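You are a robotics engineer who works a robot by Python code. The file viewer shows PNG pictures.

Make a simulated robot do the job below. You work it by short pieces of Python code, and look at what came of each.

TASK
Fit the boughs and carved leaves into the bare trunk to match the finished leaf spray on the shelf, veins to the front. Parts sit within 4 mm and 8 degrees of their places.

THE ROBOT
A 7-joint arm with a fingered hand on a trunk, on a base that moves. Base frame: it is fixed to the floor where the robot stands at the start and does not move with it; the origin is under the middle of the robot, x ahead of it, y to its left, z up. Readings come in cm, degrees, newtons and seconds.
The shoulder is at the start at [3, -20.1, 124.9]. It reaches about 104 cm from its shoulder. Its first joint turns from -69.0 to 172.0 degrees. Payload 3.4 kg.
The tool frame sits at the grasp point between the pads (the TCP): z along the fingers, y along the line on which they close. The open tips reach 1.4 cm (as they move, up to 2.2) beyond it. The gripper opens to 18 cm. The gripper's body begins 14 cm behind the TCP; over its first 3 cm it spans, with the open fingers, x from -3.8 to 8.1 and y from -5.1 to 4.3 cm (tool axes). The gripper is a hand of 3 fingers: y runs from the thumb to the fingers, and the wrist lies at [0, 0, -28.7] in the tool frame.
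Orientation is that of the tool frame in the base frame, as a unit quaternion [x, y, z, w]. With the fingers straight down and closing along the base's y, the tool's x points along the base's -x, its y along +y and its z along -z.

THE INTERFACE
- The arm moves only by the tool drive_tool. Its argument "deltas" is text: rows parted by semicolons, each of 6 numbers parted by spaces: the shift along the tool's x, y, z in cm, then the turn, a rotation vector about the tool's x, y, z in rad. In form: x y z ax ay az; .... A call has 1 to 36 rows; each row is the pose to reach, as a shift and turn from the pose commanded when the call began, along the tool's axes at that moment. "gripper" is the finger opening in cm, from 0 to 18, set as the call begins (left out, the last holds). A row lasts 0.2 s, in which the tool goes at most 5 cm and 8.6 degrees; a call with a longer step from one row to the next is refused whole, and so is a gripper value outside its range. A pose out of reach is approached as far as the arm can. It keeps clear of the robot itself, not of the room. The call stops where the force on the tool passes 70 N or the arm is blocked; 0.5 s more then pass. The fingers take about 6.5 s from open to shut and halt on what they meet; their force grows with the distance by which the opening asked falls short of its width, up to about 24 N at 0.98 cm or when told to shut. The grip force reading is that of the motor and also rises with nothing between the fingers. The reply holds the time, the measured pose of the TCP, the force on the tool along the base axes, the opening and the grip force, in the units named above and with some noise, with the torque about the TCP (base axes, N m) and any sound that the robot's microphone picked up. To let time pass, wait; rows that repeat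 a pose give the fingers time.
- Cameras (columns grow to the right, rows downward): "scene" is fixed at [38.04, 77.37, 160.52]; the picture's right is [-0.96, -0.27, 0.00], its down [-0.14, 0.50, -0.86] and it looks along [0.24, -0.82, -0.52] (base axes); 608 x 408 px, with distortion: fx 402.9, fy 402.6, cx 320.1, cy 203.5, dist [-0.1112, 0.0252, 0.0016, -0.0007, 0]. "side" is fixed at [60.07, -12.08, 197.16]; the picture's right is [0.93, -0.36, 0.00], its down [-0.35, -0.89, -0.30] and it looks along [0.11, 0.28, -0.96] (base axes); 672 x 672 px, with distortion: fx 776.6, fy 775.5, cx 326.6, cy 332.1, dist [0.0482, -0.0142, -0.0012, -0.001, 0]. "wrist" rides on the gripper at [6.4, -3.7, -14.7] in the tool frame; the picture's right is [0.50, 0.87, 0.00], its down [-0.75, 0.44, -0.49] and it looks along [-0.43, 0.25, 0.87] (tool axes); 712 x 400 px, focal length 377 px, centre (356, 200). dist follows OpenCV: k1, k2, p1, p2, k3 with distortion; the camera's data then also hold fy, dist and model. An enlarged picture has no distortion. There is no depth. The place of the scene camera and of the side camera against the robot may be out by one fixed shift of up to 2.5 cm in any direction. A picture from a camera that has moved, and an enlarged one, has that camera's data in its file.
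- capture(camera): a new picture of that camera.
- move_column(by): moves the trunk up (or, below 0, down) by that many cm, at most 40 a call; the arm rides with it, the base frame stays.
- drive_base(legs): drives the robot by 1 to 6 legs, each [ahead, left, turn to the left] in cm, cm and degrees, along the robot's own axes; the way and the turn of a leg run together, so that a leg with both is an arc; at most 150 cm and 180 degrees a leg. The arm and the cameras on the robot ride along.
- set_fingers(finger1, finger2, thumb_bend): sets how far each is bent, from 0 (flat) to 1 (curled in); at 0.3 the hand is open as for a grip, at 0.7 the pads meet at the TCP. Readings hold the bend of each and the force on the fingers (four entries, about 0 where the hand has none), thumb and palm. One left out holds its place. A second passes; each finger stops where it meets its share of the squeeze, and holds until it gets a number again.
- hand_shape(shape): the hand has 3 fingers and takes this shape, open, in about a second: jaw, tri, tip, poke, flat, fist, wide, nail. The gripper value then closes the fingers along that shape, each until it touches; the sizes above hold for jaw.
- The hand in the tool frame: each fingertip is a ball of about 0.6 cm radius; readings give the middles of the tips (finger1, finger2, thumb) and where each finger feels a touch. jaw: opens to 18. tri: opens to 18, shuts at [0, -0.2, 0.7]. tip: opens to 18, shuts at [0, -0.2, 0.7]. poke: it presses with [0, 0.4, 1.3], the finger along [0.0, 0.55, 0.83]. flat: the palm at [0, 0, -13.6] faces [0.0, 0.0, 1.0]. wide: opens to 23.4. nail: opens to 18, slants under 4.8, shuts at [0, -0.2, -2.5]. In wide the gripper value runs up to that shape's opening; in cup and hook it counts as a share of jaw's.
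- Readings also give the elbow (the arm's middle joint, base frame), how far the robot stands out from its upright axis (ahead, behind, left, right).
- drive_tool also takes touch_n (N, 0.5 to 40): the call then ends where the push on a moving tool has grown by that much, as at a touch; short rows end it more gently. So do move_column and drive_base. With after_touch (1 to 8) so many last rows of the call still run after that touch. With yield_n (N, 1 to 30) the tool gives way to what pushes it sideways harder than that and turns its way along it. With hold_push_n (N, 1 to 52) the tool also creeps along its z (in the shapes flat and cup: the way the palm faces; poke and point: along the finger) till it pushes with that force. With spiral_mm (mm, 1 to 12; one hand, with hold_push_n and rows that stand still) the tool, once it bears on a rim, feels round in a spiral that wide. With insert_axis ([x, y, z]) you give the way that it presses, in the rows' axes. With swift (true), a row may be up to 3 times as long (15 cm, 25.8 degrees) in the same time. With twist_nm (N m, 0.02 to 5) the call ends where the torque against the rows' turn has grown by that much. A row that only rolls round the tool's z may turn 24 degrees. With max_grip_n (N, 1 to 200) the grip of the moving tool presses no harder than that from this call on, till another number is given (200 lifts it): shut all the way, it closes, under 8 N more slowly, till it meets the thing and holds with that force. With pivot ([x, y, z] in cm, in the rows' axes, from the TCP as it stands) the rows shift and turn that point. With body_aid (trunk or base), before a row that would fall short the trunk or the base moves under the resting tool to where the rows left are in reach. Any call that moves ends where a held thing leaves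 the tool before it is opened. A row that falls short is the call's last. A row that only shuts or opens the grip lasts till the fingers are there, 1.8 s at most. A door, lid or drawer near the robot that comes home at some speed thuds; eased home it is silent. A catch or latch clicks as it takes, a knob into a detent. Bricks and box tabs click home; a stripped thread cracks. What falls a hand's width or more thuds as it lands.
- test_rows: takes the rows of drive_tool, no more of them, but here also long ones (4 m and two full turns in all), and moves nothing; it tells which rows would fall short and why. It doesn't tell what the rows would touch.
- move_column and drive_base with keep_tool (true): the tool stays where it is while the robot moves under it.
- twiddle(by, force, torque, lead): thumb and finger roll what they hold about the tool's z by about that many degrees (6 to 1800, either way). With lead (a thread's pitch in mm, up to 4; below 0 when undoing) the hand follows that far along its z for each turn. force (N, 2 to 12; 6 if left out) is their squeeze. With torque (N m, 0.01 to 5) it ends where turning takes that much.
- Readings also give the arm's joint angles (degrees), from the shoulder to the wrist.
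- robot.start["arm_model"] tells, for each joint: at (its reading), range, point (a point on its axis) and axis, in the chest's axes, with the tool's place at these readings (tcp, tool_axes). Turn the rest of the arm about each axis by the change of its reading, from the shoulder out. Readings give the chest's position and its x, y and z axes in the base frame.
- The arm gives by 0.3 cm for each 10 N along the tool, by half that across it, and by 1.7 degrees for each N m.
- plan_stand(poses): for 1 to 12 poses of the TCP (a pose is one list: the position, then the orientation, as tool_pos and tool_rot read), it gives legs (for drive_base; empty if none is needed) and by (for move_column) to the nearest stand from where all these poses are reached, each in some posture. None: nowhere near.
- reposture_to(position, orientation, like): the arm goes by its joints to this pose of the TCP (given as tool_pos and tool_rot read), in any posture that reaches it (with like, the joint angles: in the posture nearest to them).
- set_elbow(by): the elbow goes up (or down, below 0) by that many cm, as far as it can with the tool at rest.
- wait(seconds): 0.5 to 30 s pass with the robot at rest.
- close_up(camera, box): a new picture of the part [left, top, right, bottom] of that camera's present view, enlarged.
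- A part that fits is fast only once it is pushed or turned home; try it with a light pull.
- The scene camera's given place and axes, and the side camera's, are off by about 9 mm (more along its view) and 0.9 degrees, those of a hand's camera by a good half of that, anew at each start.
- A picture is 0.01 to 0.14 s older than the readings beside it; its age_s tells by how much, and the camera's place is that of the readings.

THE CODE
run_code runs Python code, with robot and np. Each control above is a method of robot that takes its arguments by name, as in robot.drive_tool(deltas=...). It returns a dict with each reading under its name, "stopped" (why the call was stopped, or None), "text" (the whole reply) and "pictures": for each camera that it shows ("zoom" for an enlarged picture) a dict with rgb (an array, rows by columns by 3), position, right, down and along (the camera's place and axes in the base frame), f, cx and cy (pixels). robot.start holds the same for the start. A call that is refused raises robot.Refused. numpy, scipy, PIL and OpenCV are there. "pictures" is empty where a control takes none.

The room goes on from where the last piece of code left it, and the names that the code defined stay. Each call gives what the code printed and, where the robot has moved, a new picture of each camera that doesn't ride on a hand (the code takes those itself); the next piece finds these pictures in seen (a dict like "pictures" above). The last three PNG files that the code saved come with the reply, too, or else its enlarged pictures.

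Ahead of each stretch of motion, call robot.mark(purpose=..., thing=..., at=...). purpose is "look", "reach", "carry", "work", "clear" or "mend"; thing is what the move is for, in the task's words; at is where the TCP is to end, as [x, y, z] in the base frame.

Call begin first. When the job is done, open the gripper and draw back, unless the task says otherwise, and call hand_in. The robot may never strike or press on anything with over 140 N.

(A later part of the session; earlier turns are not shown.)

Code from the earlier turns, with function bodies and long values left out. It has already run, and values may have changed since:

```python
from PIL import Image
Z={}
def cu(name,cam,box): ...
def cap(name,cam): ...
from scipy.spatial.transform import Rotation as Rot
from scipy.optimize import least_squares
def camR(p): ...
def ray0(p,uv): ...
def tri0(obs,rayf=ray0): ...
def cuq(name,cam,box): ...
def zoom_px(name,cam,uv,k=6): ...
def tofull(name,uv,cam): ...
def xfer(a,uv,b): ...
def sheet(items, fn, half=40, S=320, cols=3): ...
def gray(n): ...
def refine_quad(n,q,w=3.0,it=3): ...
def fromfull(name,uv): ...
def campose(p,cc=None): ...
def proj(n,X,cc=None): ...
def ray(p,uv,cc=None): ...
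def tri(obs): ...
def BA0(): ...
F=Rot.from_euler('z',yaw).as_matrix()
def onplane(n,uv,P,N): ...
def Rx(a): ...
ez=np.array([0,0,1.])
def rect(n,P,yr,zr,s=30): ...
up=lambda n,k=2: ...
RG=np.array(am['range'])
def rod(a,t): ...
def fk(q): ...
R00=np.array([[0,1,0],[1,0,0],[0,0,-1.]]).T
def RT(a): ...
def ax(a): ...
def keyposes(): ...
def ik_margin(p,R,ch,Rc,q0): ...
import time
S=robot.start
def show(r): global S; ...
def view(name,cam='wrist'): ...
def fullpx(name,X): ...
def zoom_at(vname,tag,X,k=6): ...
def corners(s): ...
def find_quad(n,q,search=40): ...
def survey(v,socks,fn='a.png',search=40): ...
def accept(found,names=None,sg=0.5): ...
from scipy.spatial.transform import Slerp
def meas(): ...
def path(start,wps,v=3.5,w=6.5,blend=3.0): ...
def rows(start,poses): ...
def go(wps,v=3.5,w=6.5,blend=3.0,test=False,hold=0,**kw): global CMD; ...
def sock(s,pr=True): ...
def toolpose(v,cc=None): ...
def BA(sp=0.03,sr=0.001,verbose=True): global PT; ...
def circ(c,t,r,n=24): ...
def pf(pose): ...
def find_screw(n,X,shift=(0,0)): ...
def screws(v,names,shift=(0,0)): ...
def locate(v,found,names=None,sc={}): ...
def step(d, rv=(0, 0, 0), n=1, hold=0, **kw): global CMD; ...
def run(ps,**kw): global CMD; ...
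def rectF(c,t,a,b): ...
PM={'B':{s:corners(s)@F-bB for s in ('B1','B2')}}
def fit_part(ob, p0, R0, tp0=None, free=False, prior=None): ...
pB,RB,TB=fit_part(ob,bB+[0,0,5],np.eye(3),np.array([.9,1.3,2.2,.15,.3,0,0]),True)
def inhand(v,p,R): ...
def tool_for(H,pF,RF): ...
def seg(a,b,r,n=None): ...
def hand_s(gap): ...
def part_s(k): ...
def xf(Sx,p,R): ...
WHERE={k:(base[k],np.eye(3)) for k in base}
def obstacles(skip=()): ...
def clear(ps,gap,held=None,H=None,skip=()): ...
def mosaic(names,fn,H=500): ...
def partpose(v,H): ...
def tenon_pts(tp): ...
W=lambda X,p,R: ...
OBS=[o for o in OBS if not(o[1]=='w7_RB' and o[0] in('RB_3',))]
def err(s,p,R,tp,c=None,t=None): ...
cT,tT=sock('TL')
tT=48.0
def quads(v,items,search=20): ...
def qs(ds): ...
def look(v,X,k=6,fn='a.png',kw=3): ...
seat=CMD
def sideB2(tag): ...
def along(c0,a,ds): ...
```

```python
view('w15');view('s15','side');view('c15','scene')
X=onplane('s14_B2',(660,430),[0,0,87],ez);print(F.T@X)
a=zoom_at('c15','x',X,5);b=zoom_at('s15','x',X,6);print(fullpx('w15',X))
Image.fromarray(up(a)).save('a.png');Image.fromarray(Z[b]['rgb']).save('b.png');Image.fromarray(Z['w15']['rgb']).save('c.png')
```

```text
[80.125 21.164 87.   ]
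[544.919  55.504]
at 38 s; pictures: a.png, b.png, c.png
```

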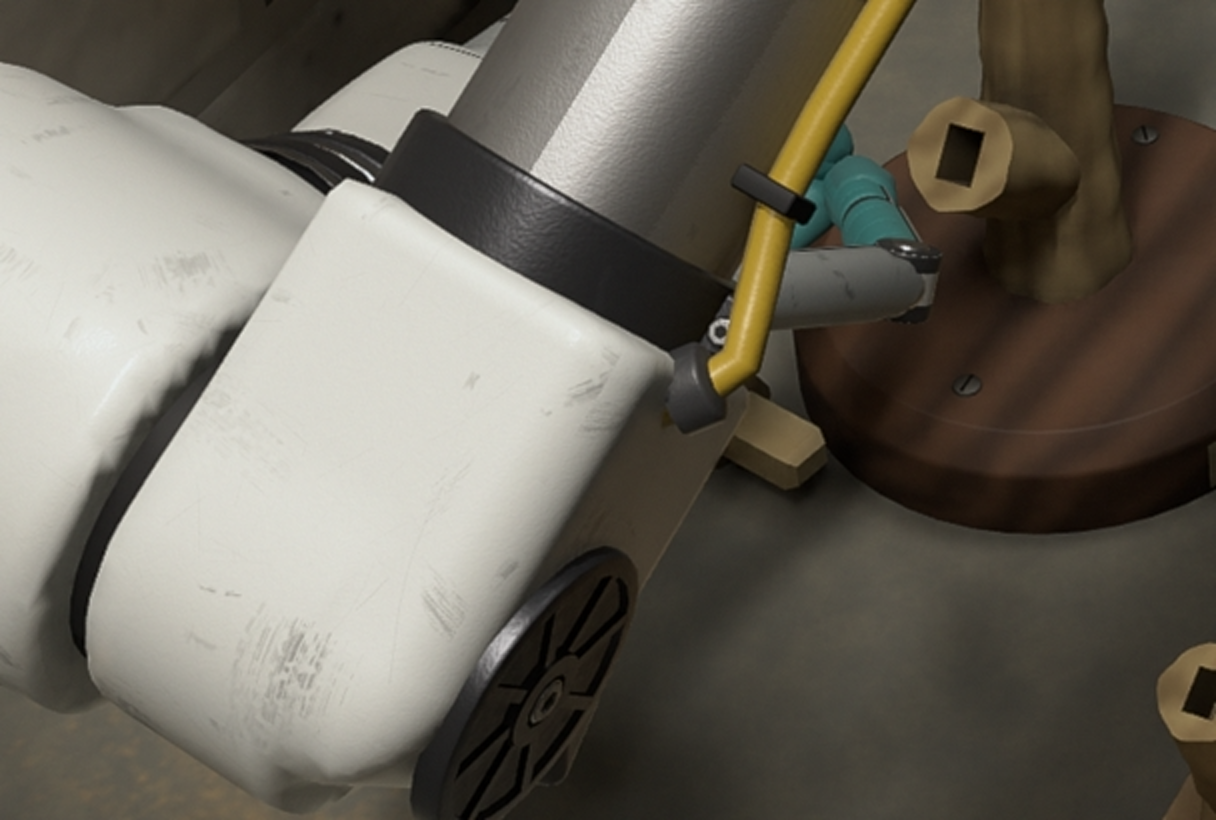

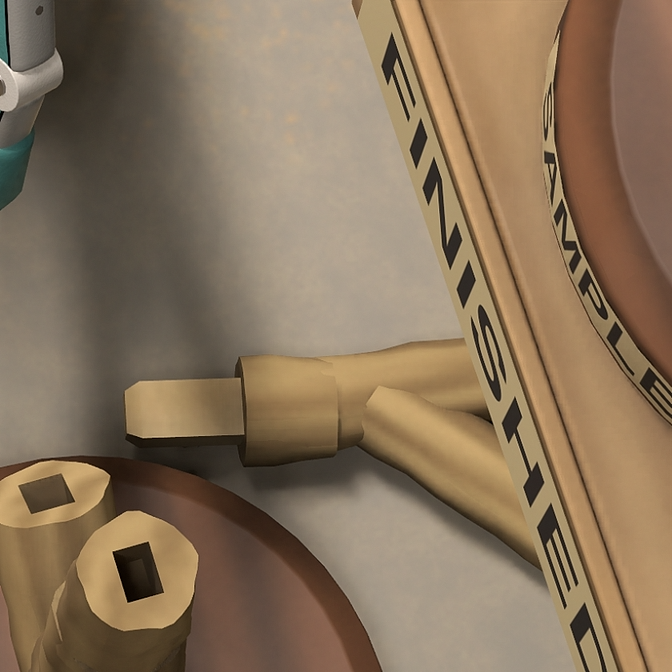

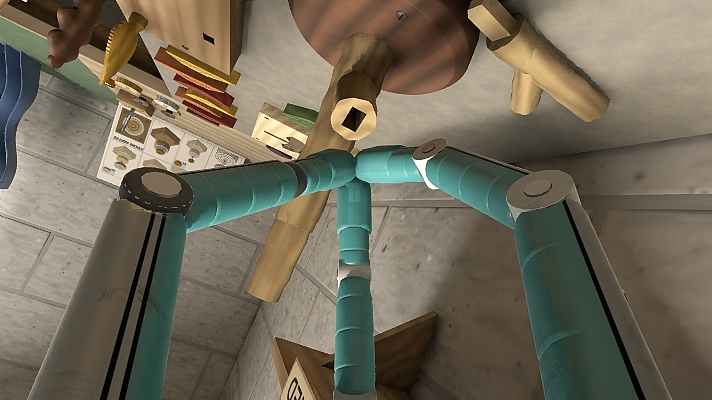

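```python
view('w15');view('s15','side');view('c15','scene')
f15=quads('w15',[('RB',corners('RB')),('TL',corners('TL'))],25);accept(f15,['TL'])
for i in (0,1): OBS.append((f'RB_{i}',f15['RB'][0],f15['RB'][1][i],1.0))
BA(sp=0.09,verbose=False);print(pf(toolpose('w15')))
for s in ('T0','TL','TR','A1','A2'): sock(s)
Xt=onplane('s15_x',(160,410),[0,0,86.8],ez)
zoom_at('w15','ten',Xt+[1,0,0]);zoom_at('s15','x',X);zoom_at('c15','ten',Xt,10);zoom_at('w15','x',X+[3,0,0],3)
sheet([('w15_ten',proj('w15_ten',Xt),None,150),('s15_x',proj('s15_x',Xt),None,75),('c15_ten',proj('c15_ten',Xt),None,75)],'a.png',S=450,cols=3)
pt,Rt=toolpose('w3')
for nm,uv,off in (('knuckle',(395,171.5),.65),('dip',(357.5,220),0),('base',(350,68),0)):
    print(nm,Rt.T@(onplane('c3_h',uv,pt+Rt[:,0]*off,Rt[:,0])-pt))
pt,Rt=toolpose('w6')
for nm,uv,off in (('knuckle',(428,17),.65),('dip',(365,78),0)):
    print(nm,Rt.T@(onplane('c6_B',uv,pt+Rt[:,0]*off,Rt[:,0])-pt))
pt,Rt=toolpose('w15');n=zoom_at('s15','hand',pt-Rt[:,2]*23,3.3)
G=np.array([[0,y,z] for y in range(-6,7,2) for z in range(-34,-12,2)],float)
sheet([(n,(336,336),proj(n,G@Rt.T+pt),336),('w15_x',(356,200),None,300)],'b.png',S=672,cols=2)
view('c0','scene');Z['sc_model']['cam']='scene'
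for nm,uv in (('label tl',(352,383)),('label tr',(424,327)),('label br',(426,352))): print(nm,F.T@onplane('sc_model',uv,F@[77.7,0,0],F[:,0]))
print(F.T@onplane('h7w',(373,203),F@[77.7,0,0],F[:,0]),F.T@onplane('h7s',(343,339),F@[77.7,0,0],F[:,0]))
```

```text
w15_RB shift [-3.7  8.8] shape 0.5 sc 74
w15_TL shift [-2.3 12.3] shape 0.3 sc 104
cost 25.4 454 sd wrist [0.029 0.024 0.073] [0.045 0.085 0.108] sd TL [0.051 0.069 0.062]
(array([71.089, 24.337, 99.882]), array([-55.74,  -2.69,   1.07]))
T0 [ 71.473  12.719 107.575] ex [0.727 0.001 0.003] ey [-0.004  1.029  0.055] 1.03 tilt -3.1
TL [71.469 17.485 95.104] ex [ 1.009  0.002 -0.001] ey [-0.     0.939 -1.049] 1.408 tilt 48.2
TR [71.48   8.859 99.915] ex [ 1.004 -0.002  0.002] ey [0.001 0.975 1.011] 1.404 tilt -46.0
A1 [58.467 30.744 95.148] ex [ 0.727  0.002 -0.   ] ey [-0.004  0.948 -0.377] 1.02 tilt 21.7
A2 [58.471 25.954 95.002] ex [ 0.728 -0.     0.002] ey [-0.002  0.924  0.461] 1.032 tilt -26.5
knuckle [ 0.65  -6.724 -7.377]
dip [ 0.    -4.252 -2.453]
base [  0.     -3.658 -13.749]
knuckle [ 0.65  -5.881 -6.976]
dip [-0.    -3.038 -2.6  ]
label tl [ 77.7    21.276 116.791]
label tr [ 77.7     5.517 116.267]
label br [ 77.7     5.587 112.784]
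[ 77.7    21.001 113.086] [ 77.7    20.701 117.798]
at 38 s; pictures: a.png, b.png
```

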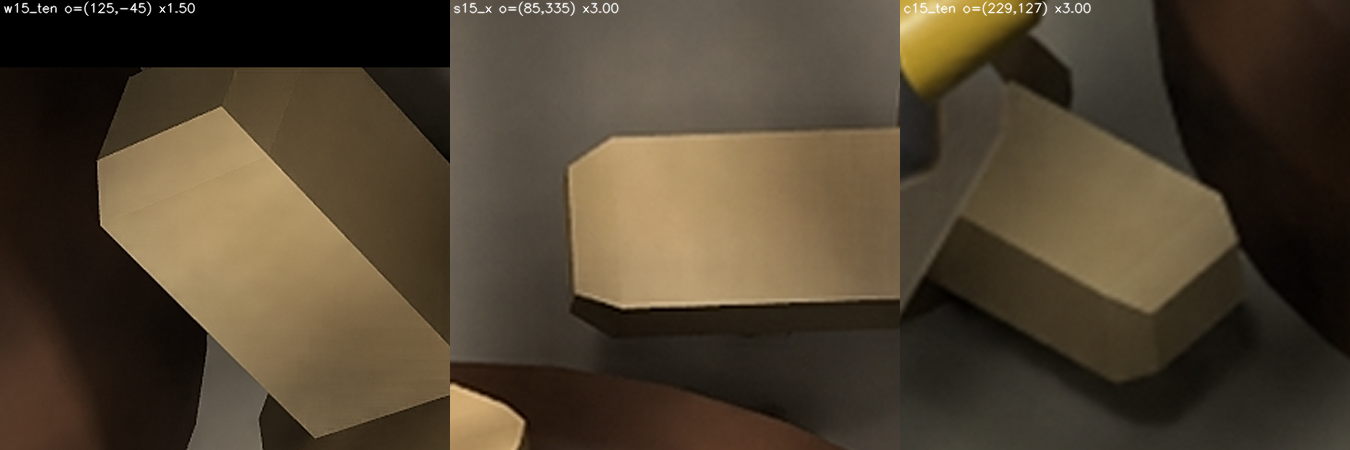

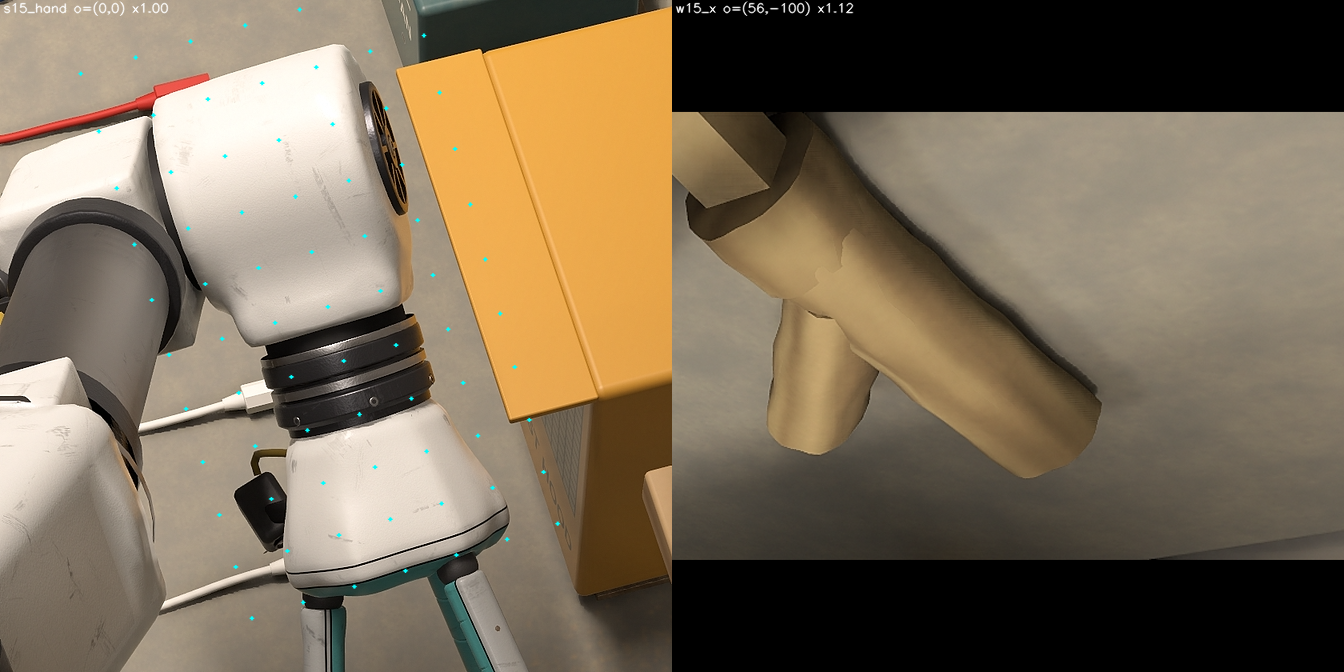

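```python
ob=[(('t',0),'s15_x',(139.3,380.7),1),(('t',3),'s15_x',(143,437.7),1),(('u',0),'s15_x',(124.7,390.3),1),(('u',3),'s15_x',(127.3,432.7),1),(('t',2),'s15_x',(138,447),1),
(np.array([-.5,.7,0]),'s15_x',(242,377.5),1),(np.array([-.5,-.7,0]),'s15_x',(245,434),1),
(('t',3),'c15_ten',(336.3,192),1.5),(('u',3),'c15_ten',(341.7,208),1.5),(('u',0),'c15_ten',(312.7,231.3),1.5),(('t',0),'c15_ten',(297.7,226),1.5),(('t',1),'c15_ten',(300.3,254.7),1.5),
(('u',0),'w15_ten',(272.3,26.3),2),(('u',3),'w15_ten',(189.7,61.7),2),(('t',3),'w15_ten',(192.3,105.7),2),(('t',0),'w15_ten',(303.7,59),2),(np.array([-.5,-.7,0]),'w15_ten',(335,246.3),2)]
Rz=lambda a:Rot.from_euler('z',a,degrees=True).as_matrix()
RL0=np.array([[0,0,-1],[0,1,0],[1,0,0.]]).T
pL,RL,tpp=fit_part(ob,np.array([77.6,21.6,86.6]),Rz(-17)@RL0,TB,True);print(RL)
b1=PM['B']['B1'].mean(0);b2=PM['B']['B2'].mean(0);print(b1,b2,pL+RL@b1,pL+RL@b2)
s_=np.linalg.lstsq(np.c_[ax(6.8),-ax(-37.9)][1:],(b1-b2)[1:],rcond=None)[0];fork=b1-ax(6.8)*s_[0];fork[0]=0;print('fork',fork,s_)
C=np.vstack([circ(b1,6.8,1.05),circ(b2,-37.9,1.05),circ(b1-3*ax(6.8),6.8,1.05),circ(b2-3*ax(-37.9),-37.9,1.05),circ([0,0,0],0,1.25)])@F
sheet([('w15_x',(300,200),proj('w15_x',W(C,pL,RL)),250),('s15_x',(380,430),proj('s15_x',W(C,pL,RL)),280)],'a.png',S=560,cols=2)
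```

```text
part [77.458 20.111 86.314] [11.657 91.231 -9.748] cost 2.8 max 1.0 sd [0.015 0.015 0.023] [0.801 0.824 0.418] [1.002 1.411 2.47  0.185 0.346 0.002 0.009]
[[-0.027  0.235  0.972]
 [ 0.024  0.972 -0.234]
 [-0.999  0.017 -0.032]]
[0.014 1.046 9.923] [ 0.015 -3.519  7.914] [87.345 18.802 86.002] [84.32  14.836 85.985]
fork [0.    0.232 3.096] [6.875 6.106]
at 38 s; pictures: a.png
```

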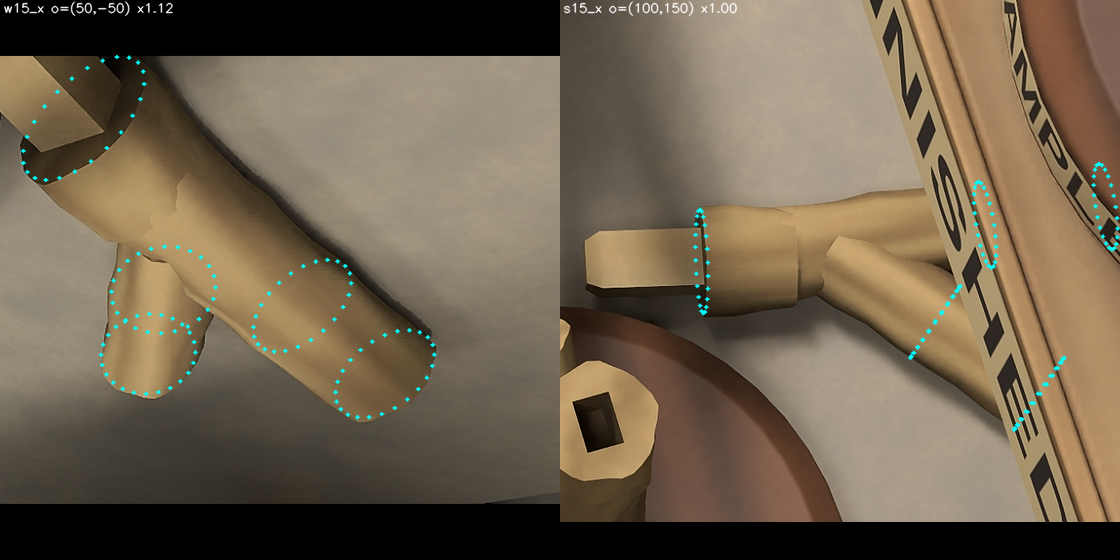

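```python
FU=np.array([[np.cos(a),np.sin(a),0] for a in np.radians([30,150,-90])])
def hand_s(gap):
    L=[]
    for u,g in zip(FU,np.broadcast_to(gap,3)):
        rt=g/2+.6
        P=[u*3.66-13.75*ez,u*(5.24+.56*rt)-7.2*ez,u*(2.1+.81*rt)-2.5*ez,u*rt+.7*ez];m=P[3]+(P[2]-P[3])*.15
        L+=[seg(P[0],P[1],.9),seg(P[1],P[2],.8),seg(P[2],m,.75),[np.r_[P[3],.62]],[np.r_[u*3.2-15.5*ez,2.1]]]
    return np.vstack(L+[[[0,0,-16.5,4.1],[0,0,-19,3.4],[0,0,-21.5,3.2],[0,0,-25,4.4],[0,0,-28.7,5.4],[7,-4.05,-15.8,1.8]]])
ZT=85.0
BOX={'shelf':([78.1,-7.2,114.3],[95,33,116.8]),'label':([77.6,5,112.6],[78.5,21.2,117.9]),'mbase':([79.3,6,116],[94,21,120]),'model':([84.5,-7,116],[89,36,153]),'hood':([76.5,42,85],[92,58,105]),'table':([45.5,-60,80],[100,98,ZT]),'rack':([48.8,-9.1,85],[60.7,36,88.4])}
def clear(ps,gap,held=None,H=None,skip=(),pr=True,lim=3.5):
    O=obstacles(tuple(skip)+((held,) if held else ()));hs=hand_s(gap);out={}
    def upd(k,d,i):
        if d<out.get(k,(99,))[0]: out[k]=(round(float(d),2),i)
    for i,(p,R) in enumerate(ps):
        B={'hand':xf(hs,F.T@p,F.T@R)}
        if held: B['part']=xf(xf(part_s(held),*H),F.T@p,F.T@R)
        for a,Sa in B.items():
            for b,Sb in O.items(): upd((a,b),(np.linalg.norm(Sa[:,None,:3]-Sb[None,:,:3],axis=2)-Sa[:,None,3]-Sb[None,:,3]).min(),i)
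            for b,(lo,hi) in BOX.items(): upd((a,b),(np.linalg.norm(Sa[:,:3]-np.clip(Sa[:,:3],lo,hi),axis=1)-Sa[:,3]).min(),i)
            upd((a,'disc'),(np.hypot(np.maximum(0,np.hypot(Sa[:,0]-71.47,Sa[:,1]-13.0)-RD),np.maximum(0,Sa[:,2]-87.9))-Sa[:,3]).min(),i)
    if pr: print(len(ps),'rows',{k:v for k,v in out.items() if v[0]<lim})
    return out
RD=np.mean([np.linalg.norm((F.T@onplane('sd_trunk',uv,[0,0,87.3],ez))[:2]-[71.47,13.0]) for uv in [(605,345),(500,128),(330,67)]]);print('disc r',RD)
WHERE['B']=(pL,RL)
BS=np.vstack([seg([0,0,.6],[0,0,1.7],1.27,12),seg(fork-ax(6.8),b1-.5*ax(6.8),1.02,90),seg(fork,b2-.5*ax(-37.9),1.02,80)])
def contacts(pF,RF,Sx,r0=3.0):
    out=[]
    for u in FU:
        rs=np.arange(r0,.5,-.02);X=pF+(rs[:,None]*u+.7*ez)@RF.T;D=np.linalg.norm(X[:,None]-Sx[None,:,:3],axis=2)-Sx[:,3]-.5
        k=np.argmax(D.min(1)<0);n=X[k]-Sx[D[k].argmin(),:3];n/=np.linalg.norm(n);out.append((rs[k],X[k],n,D[0].min()))
    return out
def ygrip(pL,RL,lean,ldir,roll=0,s=1.5,dz=0,finger=1):
    bis=RL@ax(-15.5);c=pL+RL@fork+bis*s+[0,0,dz];a=np.degrees(np.arctan2(bis[1],bis[0]))
    R=Rz(a-[60,-60,180][finger]+roll)@R00;l=np.radians(ldir)
    R=Rot.from_rotvec(np.radians(lean)*np.array([-np.sin(l),np.cos(l),0])).as_matrix()@R
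    return c-R[:,2]*.7,R
for lean,ldir in [(21,180),(21,165),(22,155),(23,160),(24,150),(26,145)]:
  for roll in (0,-12):
    pF,RF=ygrip(pL,RL,lean,ldir,roll,dz=.55)
    o=clear([(F@pF,F@RF)],4.6,skip=['B'],pr=False);cs=contacts(pF,RF,xf(BS,pL,RL),2.9)
    print(lean,ldir,roll,{k[1]:v[0] for k,v in o.items() if v[0]<2.5},[(round(c[0],2),round(np.degrees(np.arcsin(c[2][2])))) for c in cs])
```

```text
disc r 7.183782918116297
21 180 0 {'trunk': -0.26, 'shelf': 1.41, 'label': 0.91, 'table': 0.2, 'disc': -0.72} [(np.float64(2.0), 20), (np.float64(1.5), 45), (np.float64(2.2), -5)]
21 180 -12 {'trunk': -0.66, 'shelf': 1.41, 'label': 0.91, 'table': 0.11, 'disc': -0.72} [(np.float64(1.92), 27), (np.float64(2.22), 54), (np.float64(2.54), -13)]
21 165 0 {'trunk': -0.21, 'shelf': 1.05, 'label': 0.56, 'mbase': 2.49, 'table': 0.37, 'disc': -0.57} [(np.float64(2.06), 13), (np.float64(1.4), 46), (np.float64(2.16), 0)]
21 165 -12 {'trunk': -0.33, 'shelf': 1.05, 'label': 0.56, 'mbase': 2.49, 'table': 0.23, 'disc': -0.52} [(np.float64(2.0), 19), (np.float64(1.96), 56), (np.float64(2.48), -9)]
22 155 0 {'trunk': -0.15, 'shelf': 0.86, 'label': 0.81, 'table': 0.49, 'disc': -0.41} [(np.float64(2.1), 7), (np.float64(1.36), 46), (np.float64(2.14), 4)]
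22 155 -12 {'trunk': 0.02, 'shelf': 0.86, 'label': 0.81, 'table': 0.31, 'disc': -0.39} [(np.float64(2.06), 14), (np.float64(1.8), 56), (np.float64(2.44), -7)]
23 160 0 {'trunk': -0.36, 'shelf': 1.68, 'label': 1.36, 'table': 0.38, 'disc': -0.58} [(np.float64(2.1), 9), (np.float64(1.34), 47), (np.float64(2.16), 0)]
23 160 -12 {'trunk': -0.2, 'shelf': 1.68, 'label': 1.36, 'table': 0.21, 'disc': -0.57} [(np.float64(2.04), 16), (np.float64(1.8), 57), (np.float64(2.28), -6)]
24 150 0 {'trunk': -0.15, 'shelf': 1.26, 'label': 1.72, 'table': 0.49, 'disc': -0.38} [(np.float64(2.14), 3), (np.float64(1.32), 47), (np.float64(2.12), 5)]
24 150 -12 {'trunk': 0.25, 'shelf': 1.26, 'label': 1.72, 'table': 0.32, 'disc': -0.39} [(np.float64(2.08), 10), (np.float64(1.66), 57), (np.float64(2.26), -3)]
26 145 0 {'trunk': -0.04, 'shelf': 1.52, 'table': 0.35, 'disc': -0.33} [(np.float64(2.16), -1), (np.float64(1.3), 49), (np.float64(2.12), 6)]
26 145 -12 {'trunk': 0.56, 'shelf': 1.52, 'table': 0.35, 'disc': -0.35} [(np.float64(2.12), 7), (np.float64(1.56), 58), (np.float64(2.24), -2)]
at 38 s; pictures: none, as the robot has not moved
```

```python
from scipy.optimize import differential_evolution
BS=np.vstack([seg([0,0,.9],[0,0,1.6],1.27,5),seg(fork-ax(6.8),b1-.9*ax(6.8),1.02,36),seg(fork,b2-.9*ax(-37.9),1.02,28)])
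BW=xf(BS,pL,RL);OT=obstacles()['trunk']
def contacts(pF,RF,Sx,r0=3.0):
    out=[]
    for u in FU:
        rs=np.arange(r0,.7,-.04);X=pF+(rs[:,None]*u+.7*ez)@RF.T;D=np.linalg.norm(X[:,None]-Sx[None,:,:3],axis=2)-Sx[:,3]-.55
        hit=D.min(1)<0;k=np.argmax(hit) if hit.any() else D.min(1).argmin();n=X[k]-Sx[D[k].argmin(),:3];n/=np.linalg.norm(n)
        out.append((rs[k],X[k],n,np.degrees(np.arccos(np.clip(n@(RF@u),-1,1)))+(0 if hit.any() else 20+10*D.min())))
    return out
def gpose(x):
    s,t,dz,lean,ldir,roll,gap=x;c=pL+RL@[0,t,s]+[0,0,dz];l=np.radians(ldir)
    R=Rot.from_rotvec(np.radians(lean)*np.array([-np.sin(l),np.cos(l),0])).as_matrix()@Rz(roll)@R00
    return c-R[:,2]*.7,R
def geval(x,pr=False):
    pF,RF=gpose(x);Sa=xf(hand_s(x[6]),pF,RF)
    dd=lambda Sb:(np.linalg.norm(Sa[:,None,:3]-Sb[None,:,:3],axis=2)-Sa[:,None,3]-Sb[None,:,3]).min()
    db=lambda b:(np.linalg.norm(Sa[:,:3]-np.clip(Sa[:,:3],*BOX[b]),axis=1)-Sa[:,3]).min()
    c=np.array([dd(OT),db('shelf'),db('label'),db('hood'),db('table'),(np.hypot(np.maximum(0,np.hypot(Sa[:,0]-71.47,Sa[:,1]-13.0)-RD),np.maximum(0,Sa[:,2]-87.9))-Sa[:,3]).min(),dd(BW)])
    cs=contacts(pF,RF,BW,x[6]/2+.6);an=[q[3] for q in cs];rs=[q[0] for q in cs]
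    if pr: print(np.round(x,2),'clear',c.round(2),'ang',np.round(an),'r',np.round(rs,2),'elev',[round(np.degrees(np.arcsin(q[2][2]))) for q in cs],[(RL.T@(q[1]-pL)).round(1).tolist() for q in cs])
    return max(an)+0.2*np.mean(an)+4*np.ptp(rs)+60*np.maximum(0,np.array([.8,1.2,1.2,1.5,.12,.4,.25])-c).sum()
t0=time.time();GS=[]
for sd in range(3):
    s=differential_evolution(geval,[(1.8,8),(-1.5,2),(-.3,1.2),(12,35),(100,190),(-60,60),(3,5.5)],seed=sd,popsize=10,maxiter=70,tol=1e-3,polish=False);GS.append(s.x);geval(s.x,True);print(s.fun,time.time()-t0)
```

```text
[  1.8    0.41   0.59  21.28 186.19 -12.63   5.07] clear [ 0.82  4.    3.38 14.01  0.16  0.44  0.26] ang [14. 24. 15.] r [1.13 1.85 2.77] elev [30, 24, -12] [[-0.9, 1.4, 2.3], [-0.8, -1.2, 2.7], [0.4, 0.4, -0.8]]
33.62055305095062 6.471521377563477
[  1.81   0.41   0.62  19.93 175.25 -10.34   5.16] clear [ 2.04  3.38  2.79 13.03  0.18  0.44  0.26] ang [17. 25. 14.] r [1.14 1.78 2.82] elev [28, 29, -12] [[-0.8, 1.4, 2.3], [-0.9, -1.1, 2.7], [0.4, 0.3, -0.8]]
35.36436402716602 12.732741832733154
[  1.81   0.44   0.64  22.24 150.8   -6.85   5.25] clear [ 3.55  3.1   3.53 11.03  0.16  0.51  0.25] ang [20. 26. 13.] r [1.18 1.66 2.86] elev [23, 39, -12] [[-0.7, 1.5, 2.2], [-1.2, -0.8, 2.7], [0.4, 0.0, -0.8]]
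37.08149320647216 18.980226755142212
at 38 s; pictures: none, as the robot has not moved
```

```python
BS=np.vstack([BS,seg([0,.2,-2.3],[0,.2,0],.52,10),seg([0,-.2,-2.3],[0,-.2,0],.52,10)]);BW=xf(BS,pL,RL)
t0=time.time();GS=[]
for sd,(sr,rr) in enumerate([((-1.5,1.5),(-60,60)),((1.5,4),(0,60)),((1.5,4),(-60,-15)),((4,8),(-60,0)),((4,8),(0,60))]):
    s=differential_evolution(geval,[sr,(-1.5,2),(-.3,1.2),(5,35),(100,190),rr,(3,6)],seed=sd,popsize=10,maxiter=70,tol=1e-3,polish=False);GS.append(s.x);geval(s.x,True);print(s.fun,time.time()-t0)
```

```text
[ -0.08   0.21   0.39  26.22 116.59 -11.47   5.99] clear [4.3  1.2  6.64 7.59 0.11 0.41 0.26] ang [34. 34. 20.] r [1.88 1.92 3.24] elev [4, 45, -32] [[-0.1, 1.8, 0.8], [-1.3, -1.2, 0.8], [0.6, -0.1, -3.2]]
46.202080174255606 8.133374691009521
[  1.51   0.64   1.04  34.69 120.97  58.85   3.42] clear [0.82 2.92 9.43 6.06 0.38 0.41 0.29] ang [44. 40. 44.] r [1.83 0.95 1.83] elev [0, 48, 57] [[0.1, 1.8, 0.5], [-1.3, 0.9, 2.3], [-1.5, -1.0, 0.8]]
55.8903236791543 15.651143789291382
[  1.53   0.68   0.65  23.36 149.11 -32.76   4.66] clear [2.22 3.61 4.35 8.78 0.15 0.43 0.25] ang [26. 26. 32.] r [1.09 2.17 2.13] elev [30, 36, -6] [[-0.9, 1.4, 2.3], [-1.1, -1.4, 1.8], [0.3, 1.3, -0.3]]
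41.78189033899706 23.21623992919922
[  4.04   0.42   0.87  32.53 168.39 -49.11   5.04] clear [ 0.83  6.95  6.06 11.23  0.11  0.42  0.36] ang [50. 43. 46.] r [1.2  2.52 2.24] elev [72, 28, -5] [[-1.5, 0.9, 4.9], [-0.7, -2.1, 3.8], [0.2, 1.7, 2.5]]
65.48109487385246 30.420191526412964
[  4.25   0.32   0.72  28.18 156.33  59.26   4.42] clear [ 0.82  3.87  3.88 14.52  0.23  0.41  0.29] ang [35. 58. 34.] r [2.05 1.77 2.37] elev [-3, 81, 23] [[0.1, 1.8, 3.0], [-1.5, 0.8, 5.7], [-0.6, -1.9, 3.6]]
68.90408587102266 37.401676416397095
at 38 s; pictures: none, as the robot has not moved
```

```python
BSf=np.vstack([seg([0,0,.9],[0,0,1.6],1.27,5),seg(fork-ax(6.8),b1-.3*ax(6.8),1.03,100),seg(fork,b2-.3*ax(-37.9),1.03,90)]);BWf=xf(BSf,pL,RL)
def rest(lean,ldir,s,gap):
    pF,RF=ygrip(pL,RL,lean,ldir,roll=180,s=s,finger=2);zs=np.arange(3,-1,-.01);out=[]
    for u in FU:
        X=pF+RF@(u*(gap/2+.6)+.7*ez)+zs[:,None]*ez;D=np.linalg.norm(X[:,None]-BWf[None,:,:3],axis=2)-BWf[:,3]-.6
        hit=D.min(1)<0;k=np.argmax(hit) if hit.any() else -1;n=X[k]-BWf[D[k].argmin(),:3];out.append((round(zs[k],2),round(np.degrees(np.arcsin(n[2]/np.linalg.norm(n))))))
    return (pF+ez*max(o[0] for o in out),RF),out
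for gap in (0.5,1.0,1.5,2.0):
    for s in (3.4,3.8,4.2,4.6,5.0):
        (pF,RF),o=rest(28,155,s,gap);c=clear([(F@pF,F@RF)],gap,skip=['B'],pr=False);Sa=xf(hand_s(gap),pF,RF)
        print(gap,s,[(float(a),b) for a,b in o],{k[1]:v[0] for k,v in c.items() if v[0]<2.5},(np.linalg.norm(Sa[:,None,:3]-BWf[None,:,:3],axis=2)-Sa[:,None,3]-BWf[None,:,3]).min().round(2))
```

```text
0.5 3.4 [(1.22, 62), (1.24, 62), (1.72, 52)] {'shelf': 1.74, 'label': 1.37, 'table': 1.8} -0.03
0.5 3.8 [(1.13, 56), (1.15, 56), (1.59, 45)] {'shelf': 1.4, 'label': 1.06, 'table': 1.66} -0.05
0.5 4.2 [(1.02, 49), (1.03, 49), (1.42, 37)] {'shelf': 1.08, 'label': 0.79, 'table': 1.47} -0.09
0.5 4.6 [(0.87, 42), (0.88, 42), (1.18, 27)] {'shelf': 0.77, 'label': 0.52, 'table': 1.22} -0.15
0.5 5.0 [(0.68, 33), (0.68, 33), (0.72, 10)] {'shelf': 0.54, 'label': 0.13, 'table': 0.74} -0.29
1.0 3.4 [(1.22, 68), (1.25, 68), (1.91, 56)] {'shelf': 1.73, 'label': 1.3, 'table': 1.87} -0.02
1.0 3.8 [(1.15, 63), (1.18, 62), (1.8, 49)] {'shelf': 1.38, 'label': 0.98, 'table': 1.75} -0.02
1.0 4.2 [(1.07, 57), (1.09, 56), (1.65, 42)] {'shelf': 1.05, 'label': 0.68, 'table': 1.59} -0.06
1.0 4.6 [(0.95, 50), (0.98, 49), (1.45, 33)] {'shelf': 0.73, 'label': 0.43, 'table': 1.37} -0.11
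1.0 5.0 [(0.81, 42), (0.83, 42), (1.16, 21)] {'shelf': 0.43, 'label': 0.13, 'mbase': 2.35, 'table': 1.07} -0.18
1.5 3.4 [(1.2, 74), (1.25, 74), (2.09, 59)] {'shelf': 1.72, 'label': 1.24, 'table': 1.94} -0.02
1.5 3.8 [(1.15, 69), (1.2, 68), (1.99, 53)] {'shelf': 1.37, 'label': 0.91, 'table': 1.82} -0.02
1.5 4.2 [(1.09, 63), (1.13, 63), (1.86, 46)] {'shelf': 1.03, 'label': 0.6, 'table': 1.68} -0.04
1.5 4.6 [(1.0, 57), (1.04, 56), (1.7, 38)] {'shelf': 0.7, 'label': 0.31, 'table': 1.5} -0.08
1.5 5.0 [(0.89, 50), (0.92, 50), (1.47, 28)] {'shelf': 0.38, 'label': 0.1, 'mbase': 2.24, 'table': 1.26} -0.13
2.0 3.4 [(1.16, 80), (1.23, 80), (2.26, 63)] {'shelf': 1.72, 'label': 1.19, 'table': 1.99} -0.02
2.0 3.8 [(1.13, 75), (1.19, 74), (2.17, 57)] {'shelf': 1.37, 'label': 0.85, 'table': 1.89} -0.03
2.0 4.2 [(1.08, 69), (1.14, 69), (2.06, 50)] {'shelf': 1.02, 'label': 0.52, 'table': 1.76} -0.02
2.0 4.6 [(1.02, 63), (1.07, 63), (1.92, 43)] {'shelf': 0.68, 'label': 0.22, 'mbase': 2.47, 'table': 1.61} -0.05
2.0 5.0 [(0.94, 57), (0.98, 56), (1.73, 34)] {'shelf': 0.35, 'label': -0.04, 'mbase': 2.16, 'table': 1.4} -0.1
at 38 s; pictures: none, as the robot has not moved
```

```python
(pD,RD_),o=rest(30,155,4.1,0.6);print(pD,o)
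CMD=toolpose('w15')
midR=Slerp([0,1],Rot.from_matrix([CMD[1],F@RD_]))(0.75).as_matrix()
wD=[(F@[79,21.5,92],midR),(F@(pD+[0,0,1.3]),F@RD_)]
ps=path(CMD,wD,v=2.2,w=5);clear(ps,0.6)
dr=np.array([-11.5,14,0]);clear([(F@(pD+dr*k),F@RD_) for k in np.linspace(0,1,10)],0.6,skip=['B'])
print(robot.test_rows(deltas=rows(CMD,wD+[(F@pD,F@RD_),(F@(pD+dr),F@RD_)]))['text'])
def armcheck(ps,q0=None):
    q=np.array(S['joint angles'] if q0 is None else q0,float);Rc=np.array(S['chest axes']).T;ch=np.array(S['chest position'])
    for p,R in ps:
        pc=Rc.T@(p-ch);Rcc=Rc.T@R;qq=q.copy();mid=RG.mean(1);hw=(RG[:,1]-RG[:,0])/2
        f=lambda x:(lambda t,Rr,_:np.r_[t-pc,30*Rot.from_matrix(Rr.T@Rcc).as_rotvec(),0.002*(x-qq),0.1*np.exp(-(hw-np.abs(x-mid))/6)])(*fk(x))
        s=least_squares(f,np.clip(q,RG[:,0]+.1,RG[:,1]-.1),bounds=(RG[:,0],RG[:,1]));q=s.x
    P=(fk(q)[2]@Rc.T+ch)@F;print('q',q.round(),'err',np.linalg.norm(s.fun[:6]).round(2),'elbow',P[3].round(),'fore',P[4].round(),'wrist',P[5].round());return q
armcheck(ps)
```

```text
[83.785 17.767 88.211] [(np.float64(1.05), 53), (np.float64(1.07), 53), (np.float64(1.53), 40)]
15 rows {('hand', 'B'): (0.9, 14), ('hand', 'shelf'): (1.92, 14), ('hand', 'label'): (1.25, 14), ('hand', 'table'): (2.84, 14)}
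10 rows {('hand', 'trunk'): (2.77, 4), ('hand', 'shelf'): (2.02, 0), ('hand', 'label'): (1.71, 0), ('hand', 'table'): (1.54, 9), ('hand', 'disc'): (3.06, 0)}
every row is in reach
fingertips at the last pose, as now bent (base frame): [[75.7, 25.2, 87.7], [75.0, 24.2, 87.6], [74.8, 25.1, 87.3]]
q [  86.   33. -125.   87.   51.  -57.  113.] err 0.0 elbow [ 49.   1. 133.] fore [ 56.   7. 126.] wrist [ 71.  24. 114.]
at 38 s; pictures: scene, side
```

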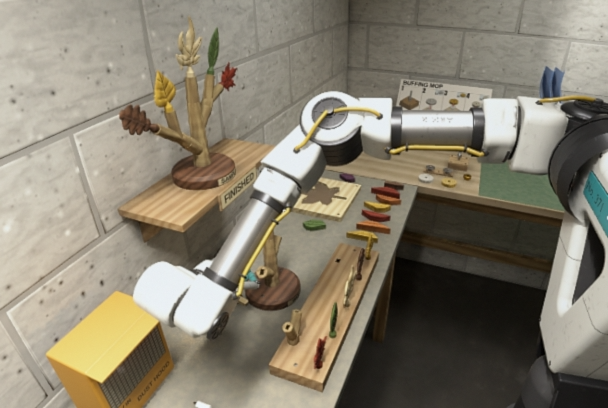

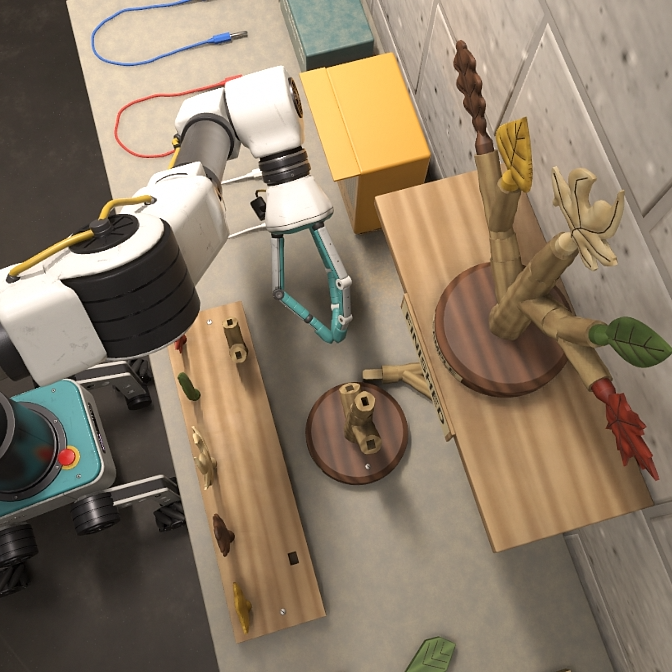

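```python
robot.mark(purpose='mend',thing='long bough',at=list(F@pD))
run(ps,touch_n=6,gripper=0.6)
view('w16');view('s16','side');view('c16','scene')
print(pf(ps[-1]),pf(toolpose('w16')))
n=zoom_at('w16','x',F@(pL+RL@(fork+[0,0,2])),2);m=zoom_at('c16','x',F@pD,6)
sheet([(n,(356,200),proj(n,W(C,pL,RL)),260),(m,(304,205),proj(m,W(C,pL,RL)),205)],'a.png',S=560,cols=2)
```

```text
t 45.8 stop: None | posF [83.55 17.79 89.49] rvF [ -5.61 -29.94 -28.44] | F_F [ 0.3 -0.3 -0.3] T_F [-0.    0.01  0.01] | gap 0.53 grip 0.1 [0.0, 0.0, 0.0, 0.0, 0.0, 0.0]
   q [83.9, 34.0, -120.6, 88.9, 48.9, -60.5, 111.8] elbow [48.22, -4.31, 131.47] tips [[0.82, 0.39, 0.82], [-0.74, 0.43, 0.75], [-0.01, -0.92, 0.71]]
(array([83.785, 17.767, 89.511]), array([ -5.51, -29.81, -28.4 ])) (array([83.55 , 17.779, 89.679]), array([ -5.62, -30.04, -28.35]))
at 46 s; pictures: scene, side, a.png
```

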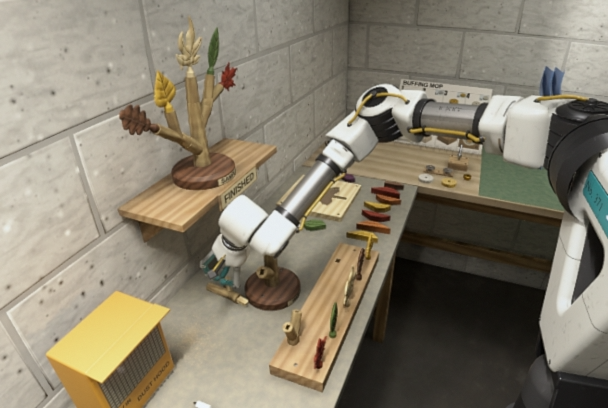

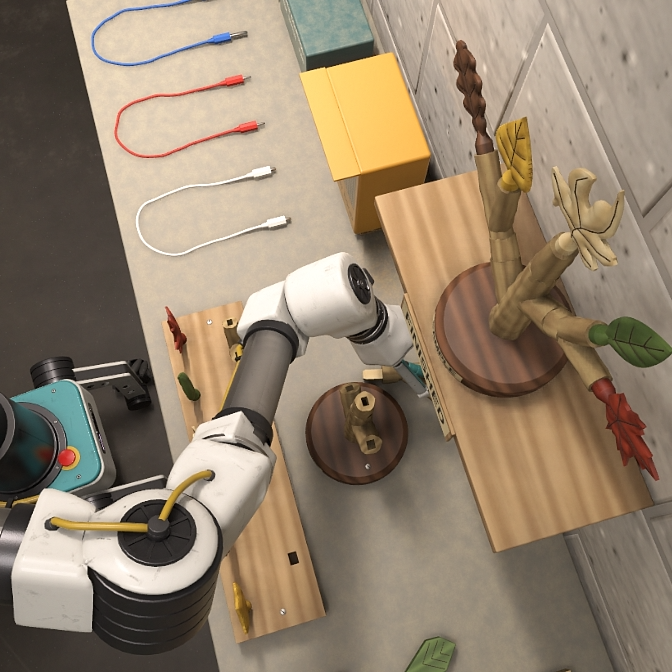

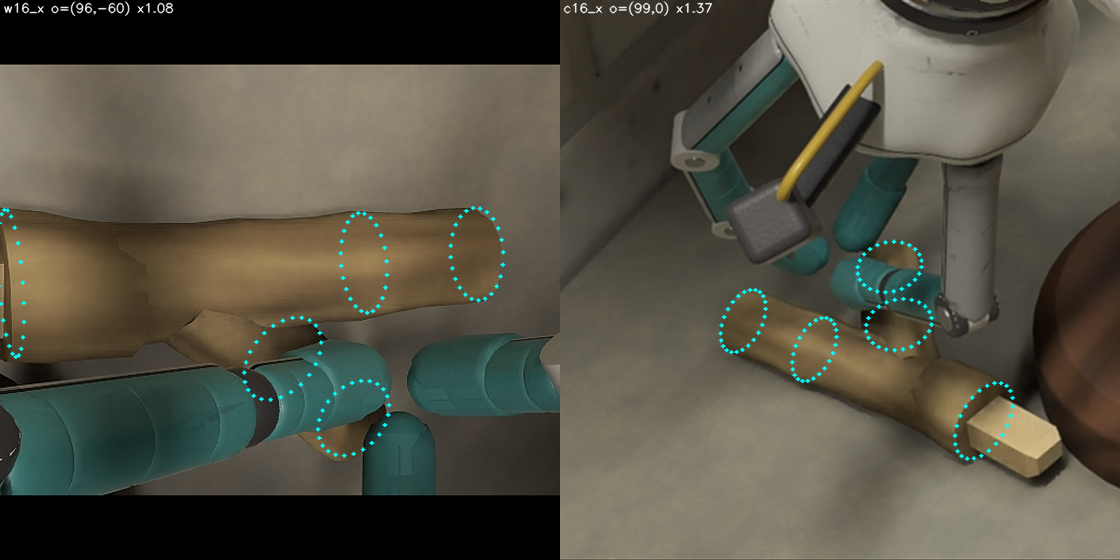

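```python
r=step([0.15,0,-2.0],n=8,touch_n=3)
view('w17');view('c17','scene');print(pf(toolpose('w17')),pD)
n=zoom_at('w17','x',F@(pL+RL@(fork+[0,0,2])),2);m=zoom_at('c17','x',F@pD,6)
sheet([(n,(356,200),proj(n,W(C,pL,RL)),260),(m,(304,205),proj(m,W(C,pL,RL)),205)],'a.png',S=560,cols=2)
```

```text
t 47.8 stop: stopped in row 8: the force on the tool changed by as much as was asked; the commanded pose now lies on the row's line, as far along as the tool got | posF [83.75 17.82 88.32] rvF [ -5.52 -30.01 -28.44] | F_F [0.8 0.1 3.1] T_F [ 0.03 -0.01  0.  ] | gap 0.45 grip 0.1 [0.1, 0.0, 0.0, 0.1, 3.7, 0.0]
   q [82.2, 33.4, -120.3, 87.1, 48.0, -59.6, 111.8] elbow [48.38, -3.9, 130.64] tips [[0.82, 0.39, 0.82], [-0.74, 0.43, 0.75], [0.0, -0.82, 0.72]]
    ['touch: [-, -, [-0.03, -1.84, 0.47]]', "stopped in row 8: the force on the tool changed by as much as was asked; the commanded pose now lies on the row's line, as far along as the tool got"]
(array([83.756, 17.758, 88.351]), array([ -5.58, -29.97, -28.41])) [83.785 17.767 88.211]
at 48 s; pictures: scene, side, a.png
```

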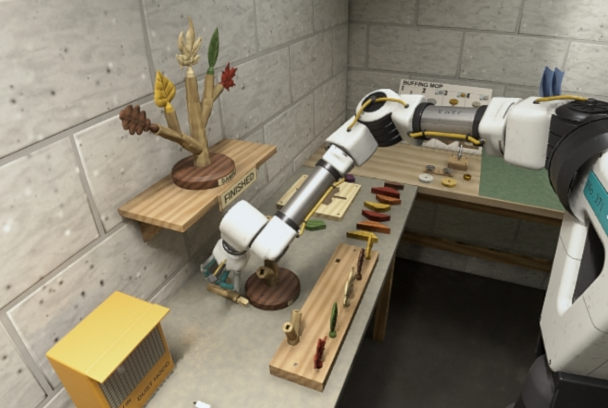

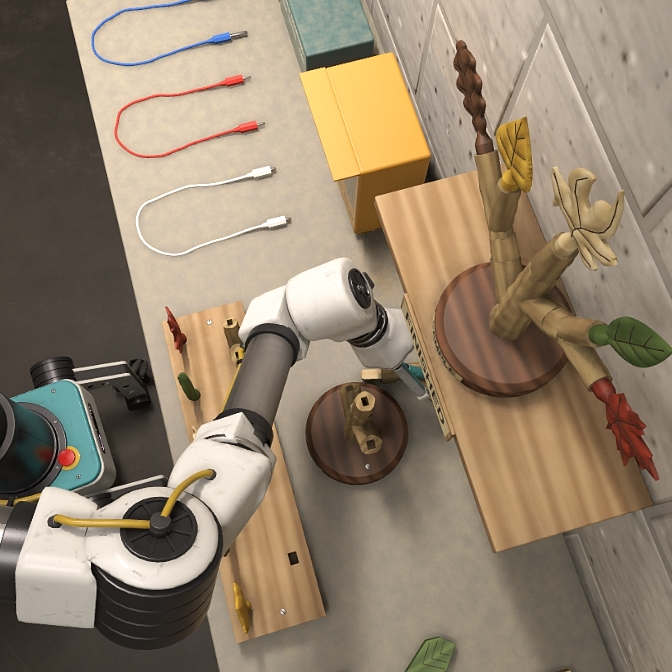

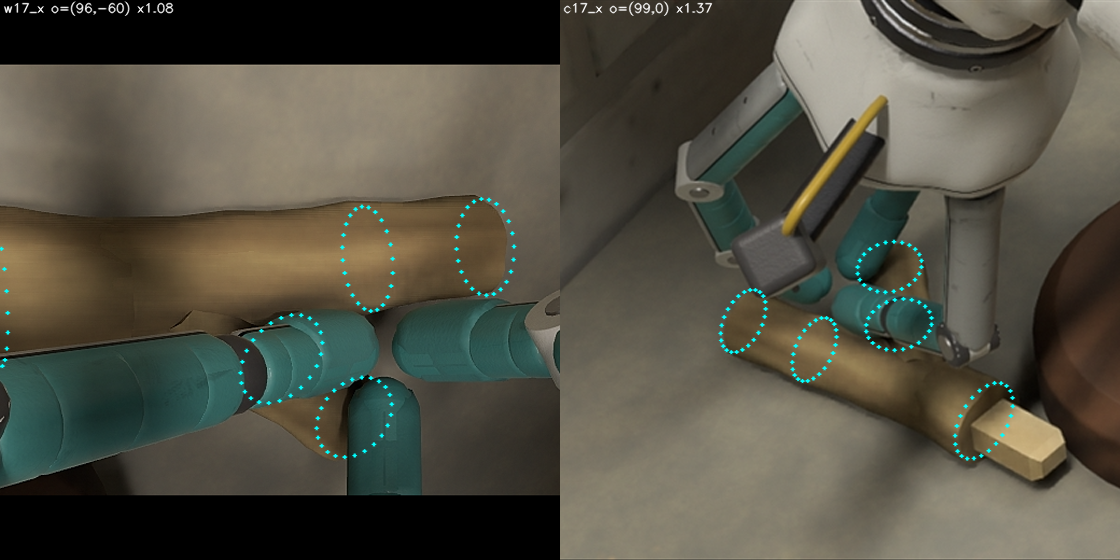

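```python
robot.mark(purpose='mend',thing='long bough',at=list(F@(pD+dr)))
r=go([(CMD[0]+F@(dr*0.4),CMD[1])],v=0.8,hold_push_n=3,insert_axis=list(CMD[1].T@[0,0,-1.]))
view('w18');Image.fromarray(Z['w18']['rgb']).save('a.png')
```

```text
t 50.9 stop: None | posF [79.22 23.27 88.3 ] rvF [ -5.52 -30.04 -28.38] | F_F [-0.1 -0.3  2.4] T_F [ 0.01  0.03 -0.01] | gap 0.46 grip 0.1 [0.0, 0.0, 0.0, 0.1, 3.8, 0.0]
   q [80.8, 31.3, -118.6, 94.6, 44.7, -67.1, 119.1] elbow [48.84, -2.93, 129.99] tips [[0.82, 0.39, 0.82], [-0.74, 0.43, 0.75], [-0.02, -0.92, 0.62]]
    ['touch: [-, -, [0.07, -1.95, 0.56]]', "joints allow a turn about the tool's z of: [140.0, -300.0]"]
at 51 s; pictures: scene, side, a.png
```

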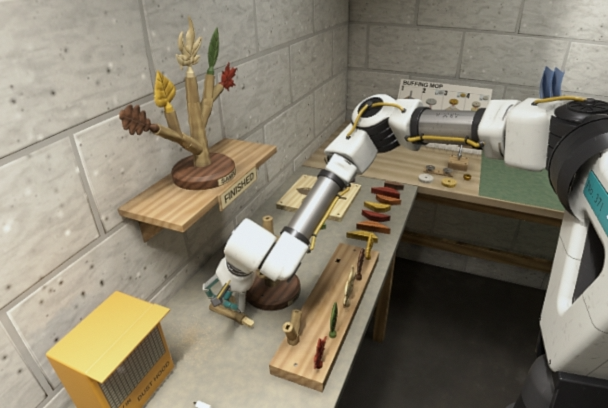

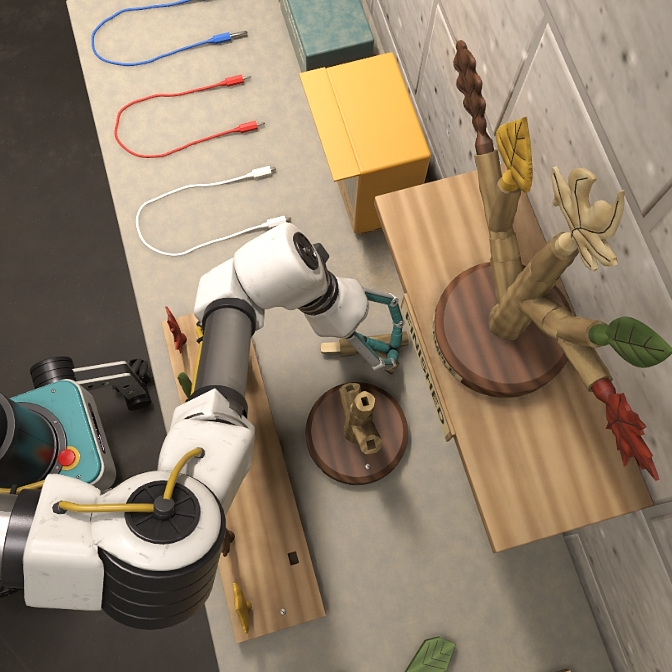

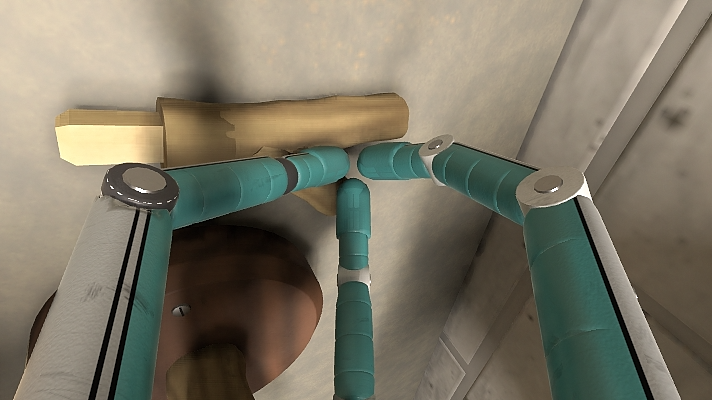

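```python
cT,tT=sock('TL',0)
for fg in (1,2,0):
    pF,RF=ygrip(pL+dr,RL,0,0,finger=fg);H=(RF.T@(pL+dr-pF),RF.T@RL)
    w=[(CMD[0]+F@(dr*.6+[0,0,6]),F@Rz(0)@R00),(F@(pF+[0,0,4]),F@RF),(F@pF,F@RF),(F@(pF+[-2,0,14]),F@RF),tool_for(H,cT+ax(tT)*4,Rx(tT)),tool_for(H,cT,Rx(tT))]
    print(fg,robot.test_rows(deltas=rows(CMD,w))['text'].split('fingertips')[0]);armcheck(path(CMD,w[:3]));armcheck(path(CMD,w))
    clear(w[-2:],3,skip=['B']);clear(w[2:3],4.5,skip=['B'])
```

```text
1 every row is in reach

q [  82.   25. -111.   87.   83.  -65.   40.] err 0.0 elbow [ 51.   6. 131.] fore [ 57.  14. 126.] wrist [ 70.  33. 116.]
q [  63.   43. -133.  100.  -46.  -94.   46.] err 0.0 elbow [ 42.  -6. 121.] fore [ 43.  -0. 111.] wrist [42. 20. 97.]
2 rows {('hand', 'A'): (0.25, 0), ('hand', 'green'): (-2.03, 0), ('hand', 'white'): (-1.05, 1), ('hand', 'trunk'): (2.14, 1), ('hand', 'rack'): (0.7, 1)}
1 rows {('hand', 'shelf'): (2.37, 0), ('hand', 'table'): (0.55, 0)}
2 every row is in reach

q [  83.   24. -113.   87.   84.  -64.  -80.] err 0.0 elbow [ 51.   6. 131.] fore [ 57.  14. 126.] wrist [ 70.  33. 116.]
q [  63.   43. -133.  100.  -46.  -94.  -74.] err 0.0 elbow [ 42.  -6. 121.] fore [ 43.  -0. 111.] wrist [42. 20. 97.]
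2 rows {('hand', 'A'): (0.25, 0), ('hand', 'green'): (-2.03, 0), ('hand', 'white'): (-1.05, 1), ('hand', 'trunk'): (2.14, 1)}
1 rows {('hand', 'shelf'): (2.37, 0), ('hand', 'table'): (0.55, 0)}
0 every row is in reach

q [  80.   25. -108.   87.   81.  -68.  160.] err 0.0 elbow [ 50.   5. 130.] fore [ 57.  14. 125.] wrist [ 70.  33. 116.]
q [  55.   46. -121.  100.  -51.  -88.  162.] err 0.0 elbow [ 39.  -8. 119.] fore [ 41.  -2. 109.] wrist [42. 20. 97.]
2 rows {('hand', 'A'): (0.25, 0), ('hand', 'red'): (2.24, 1), ('hand', 'green'): (-2.03, 0), ('hand', 'white'): (-1.05, 1), ('hand', 'trunk'): (2.14, 1)}
1 rows {('hand', 'shelf'): (2.37, 0), ('hand', 'hood'): (3.15, 0), ('hand', 'table'): (0.55, 0)}
at 51 s; pictures: scene, side
```

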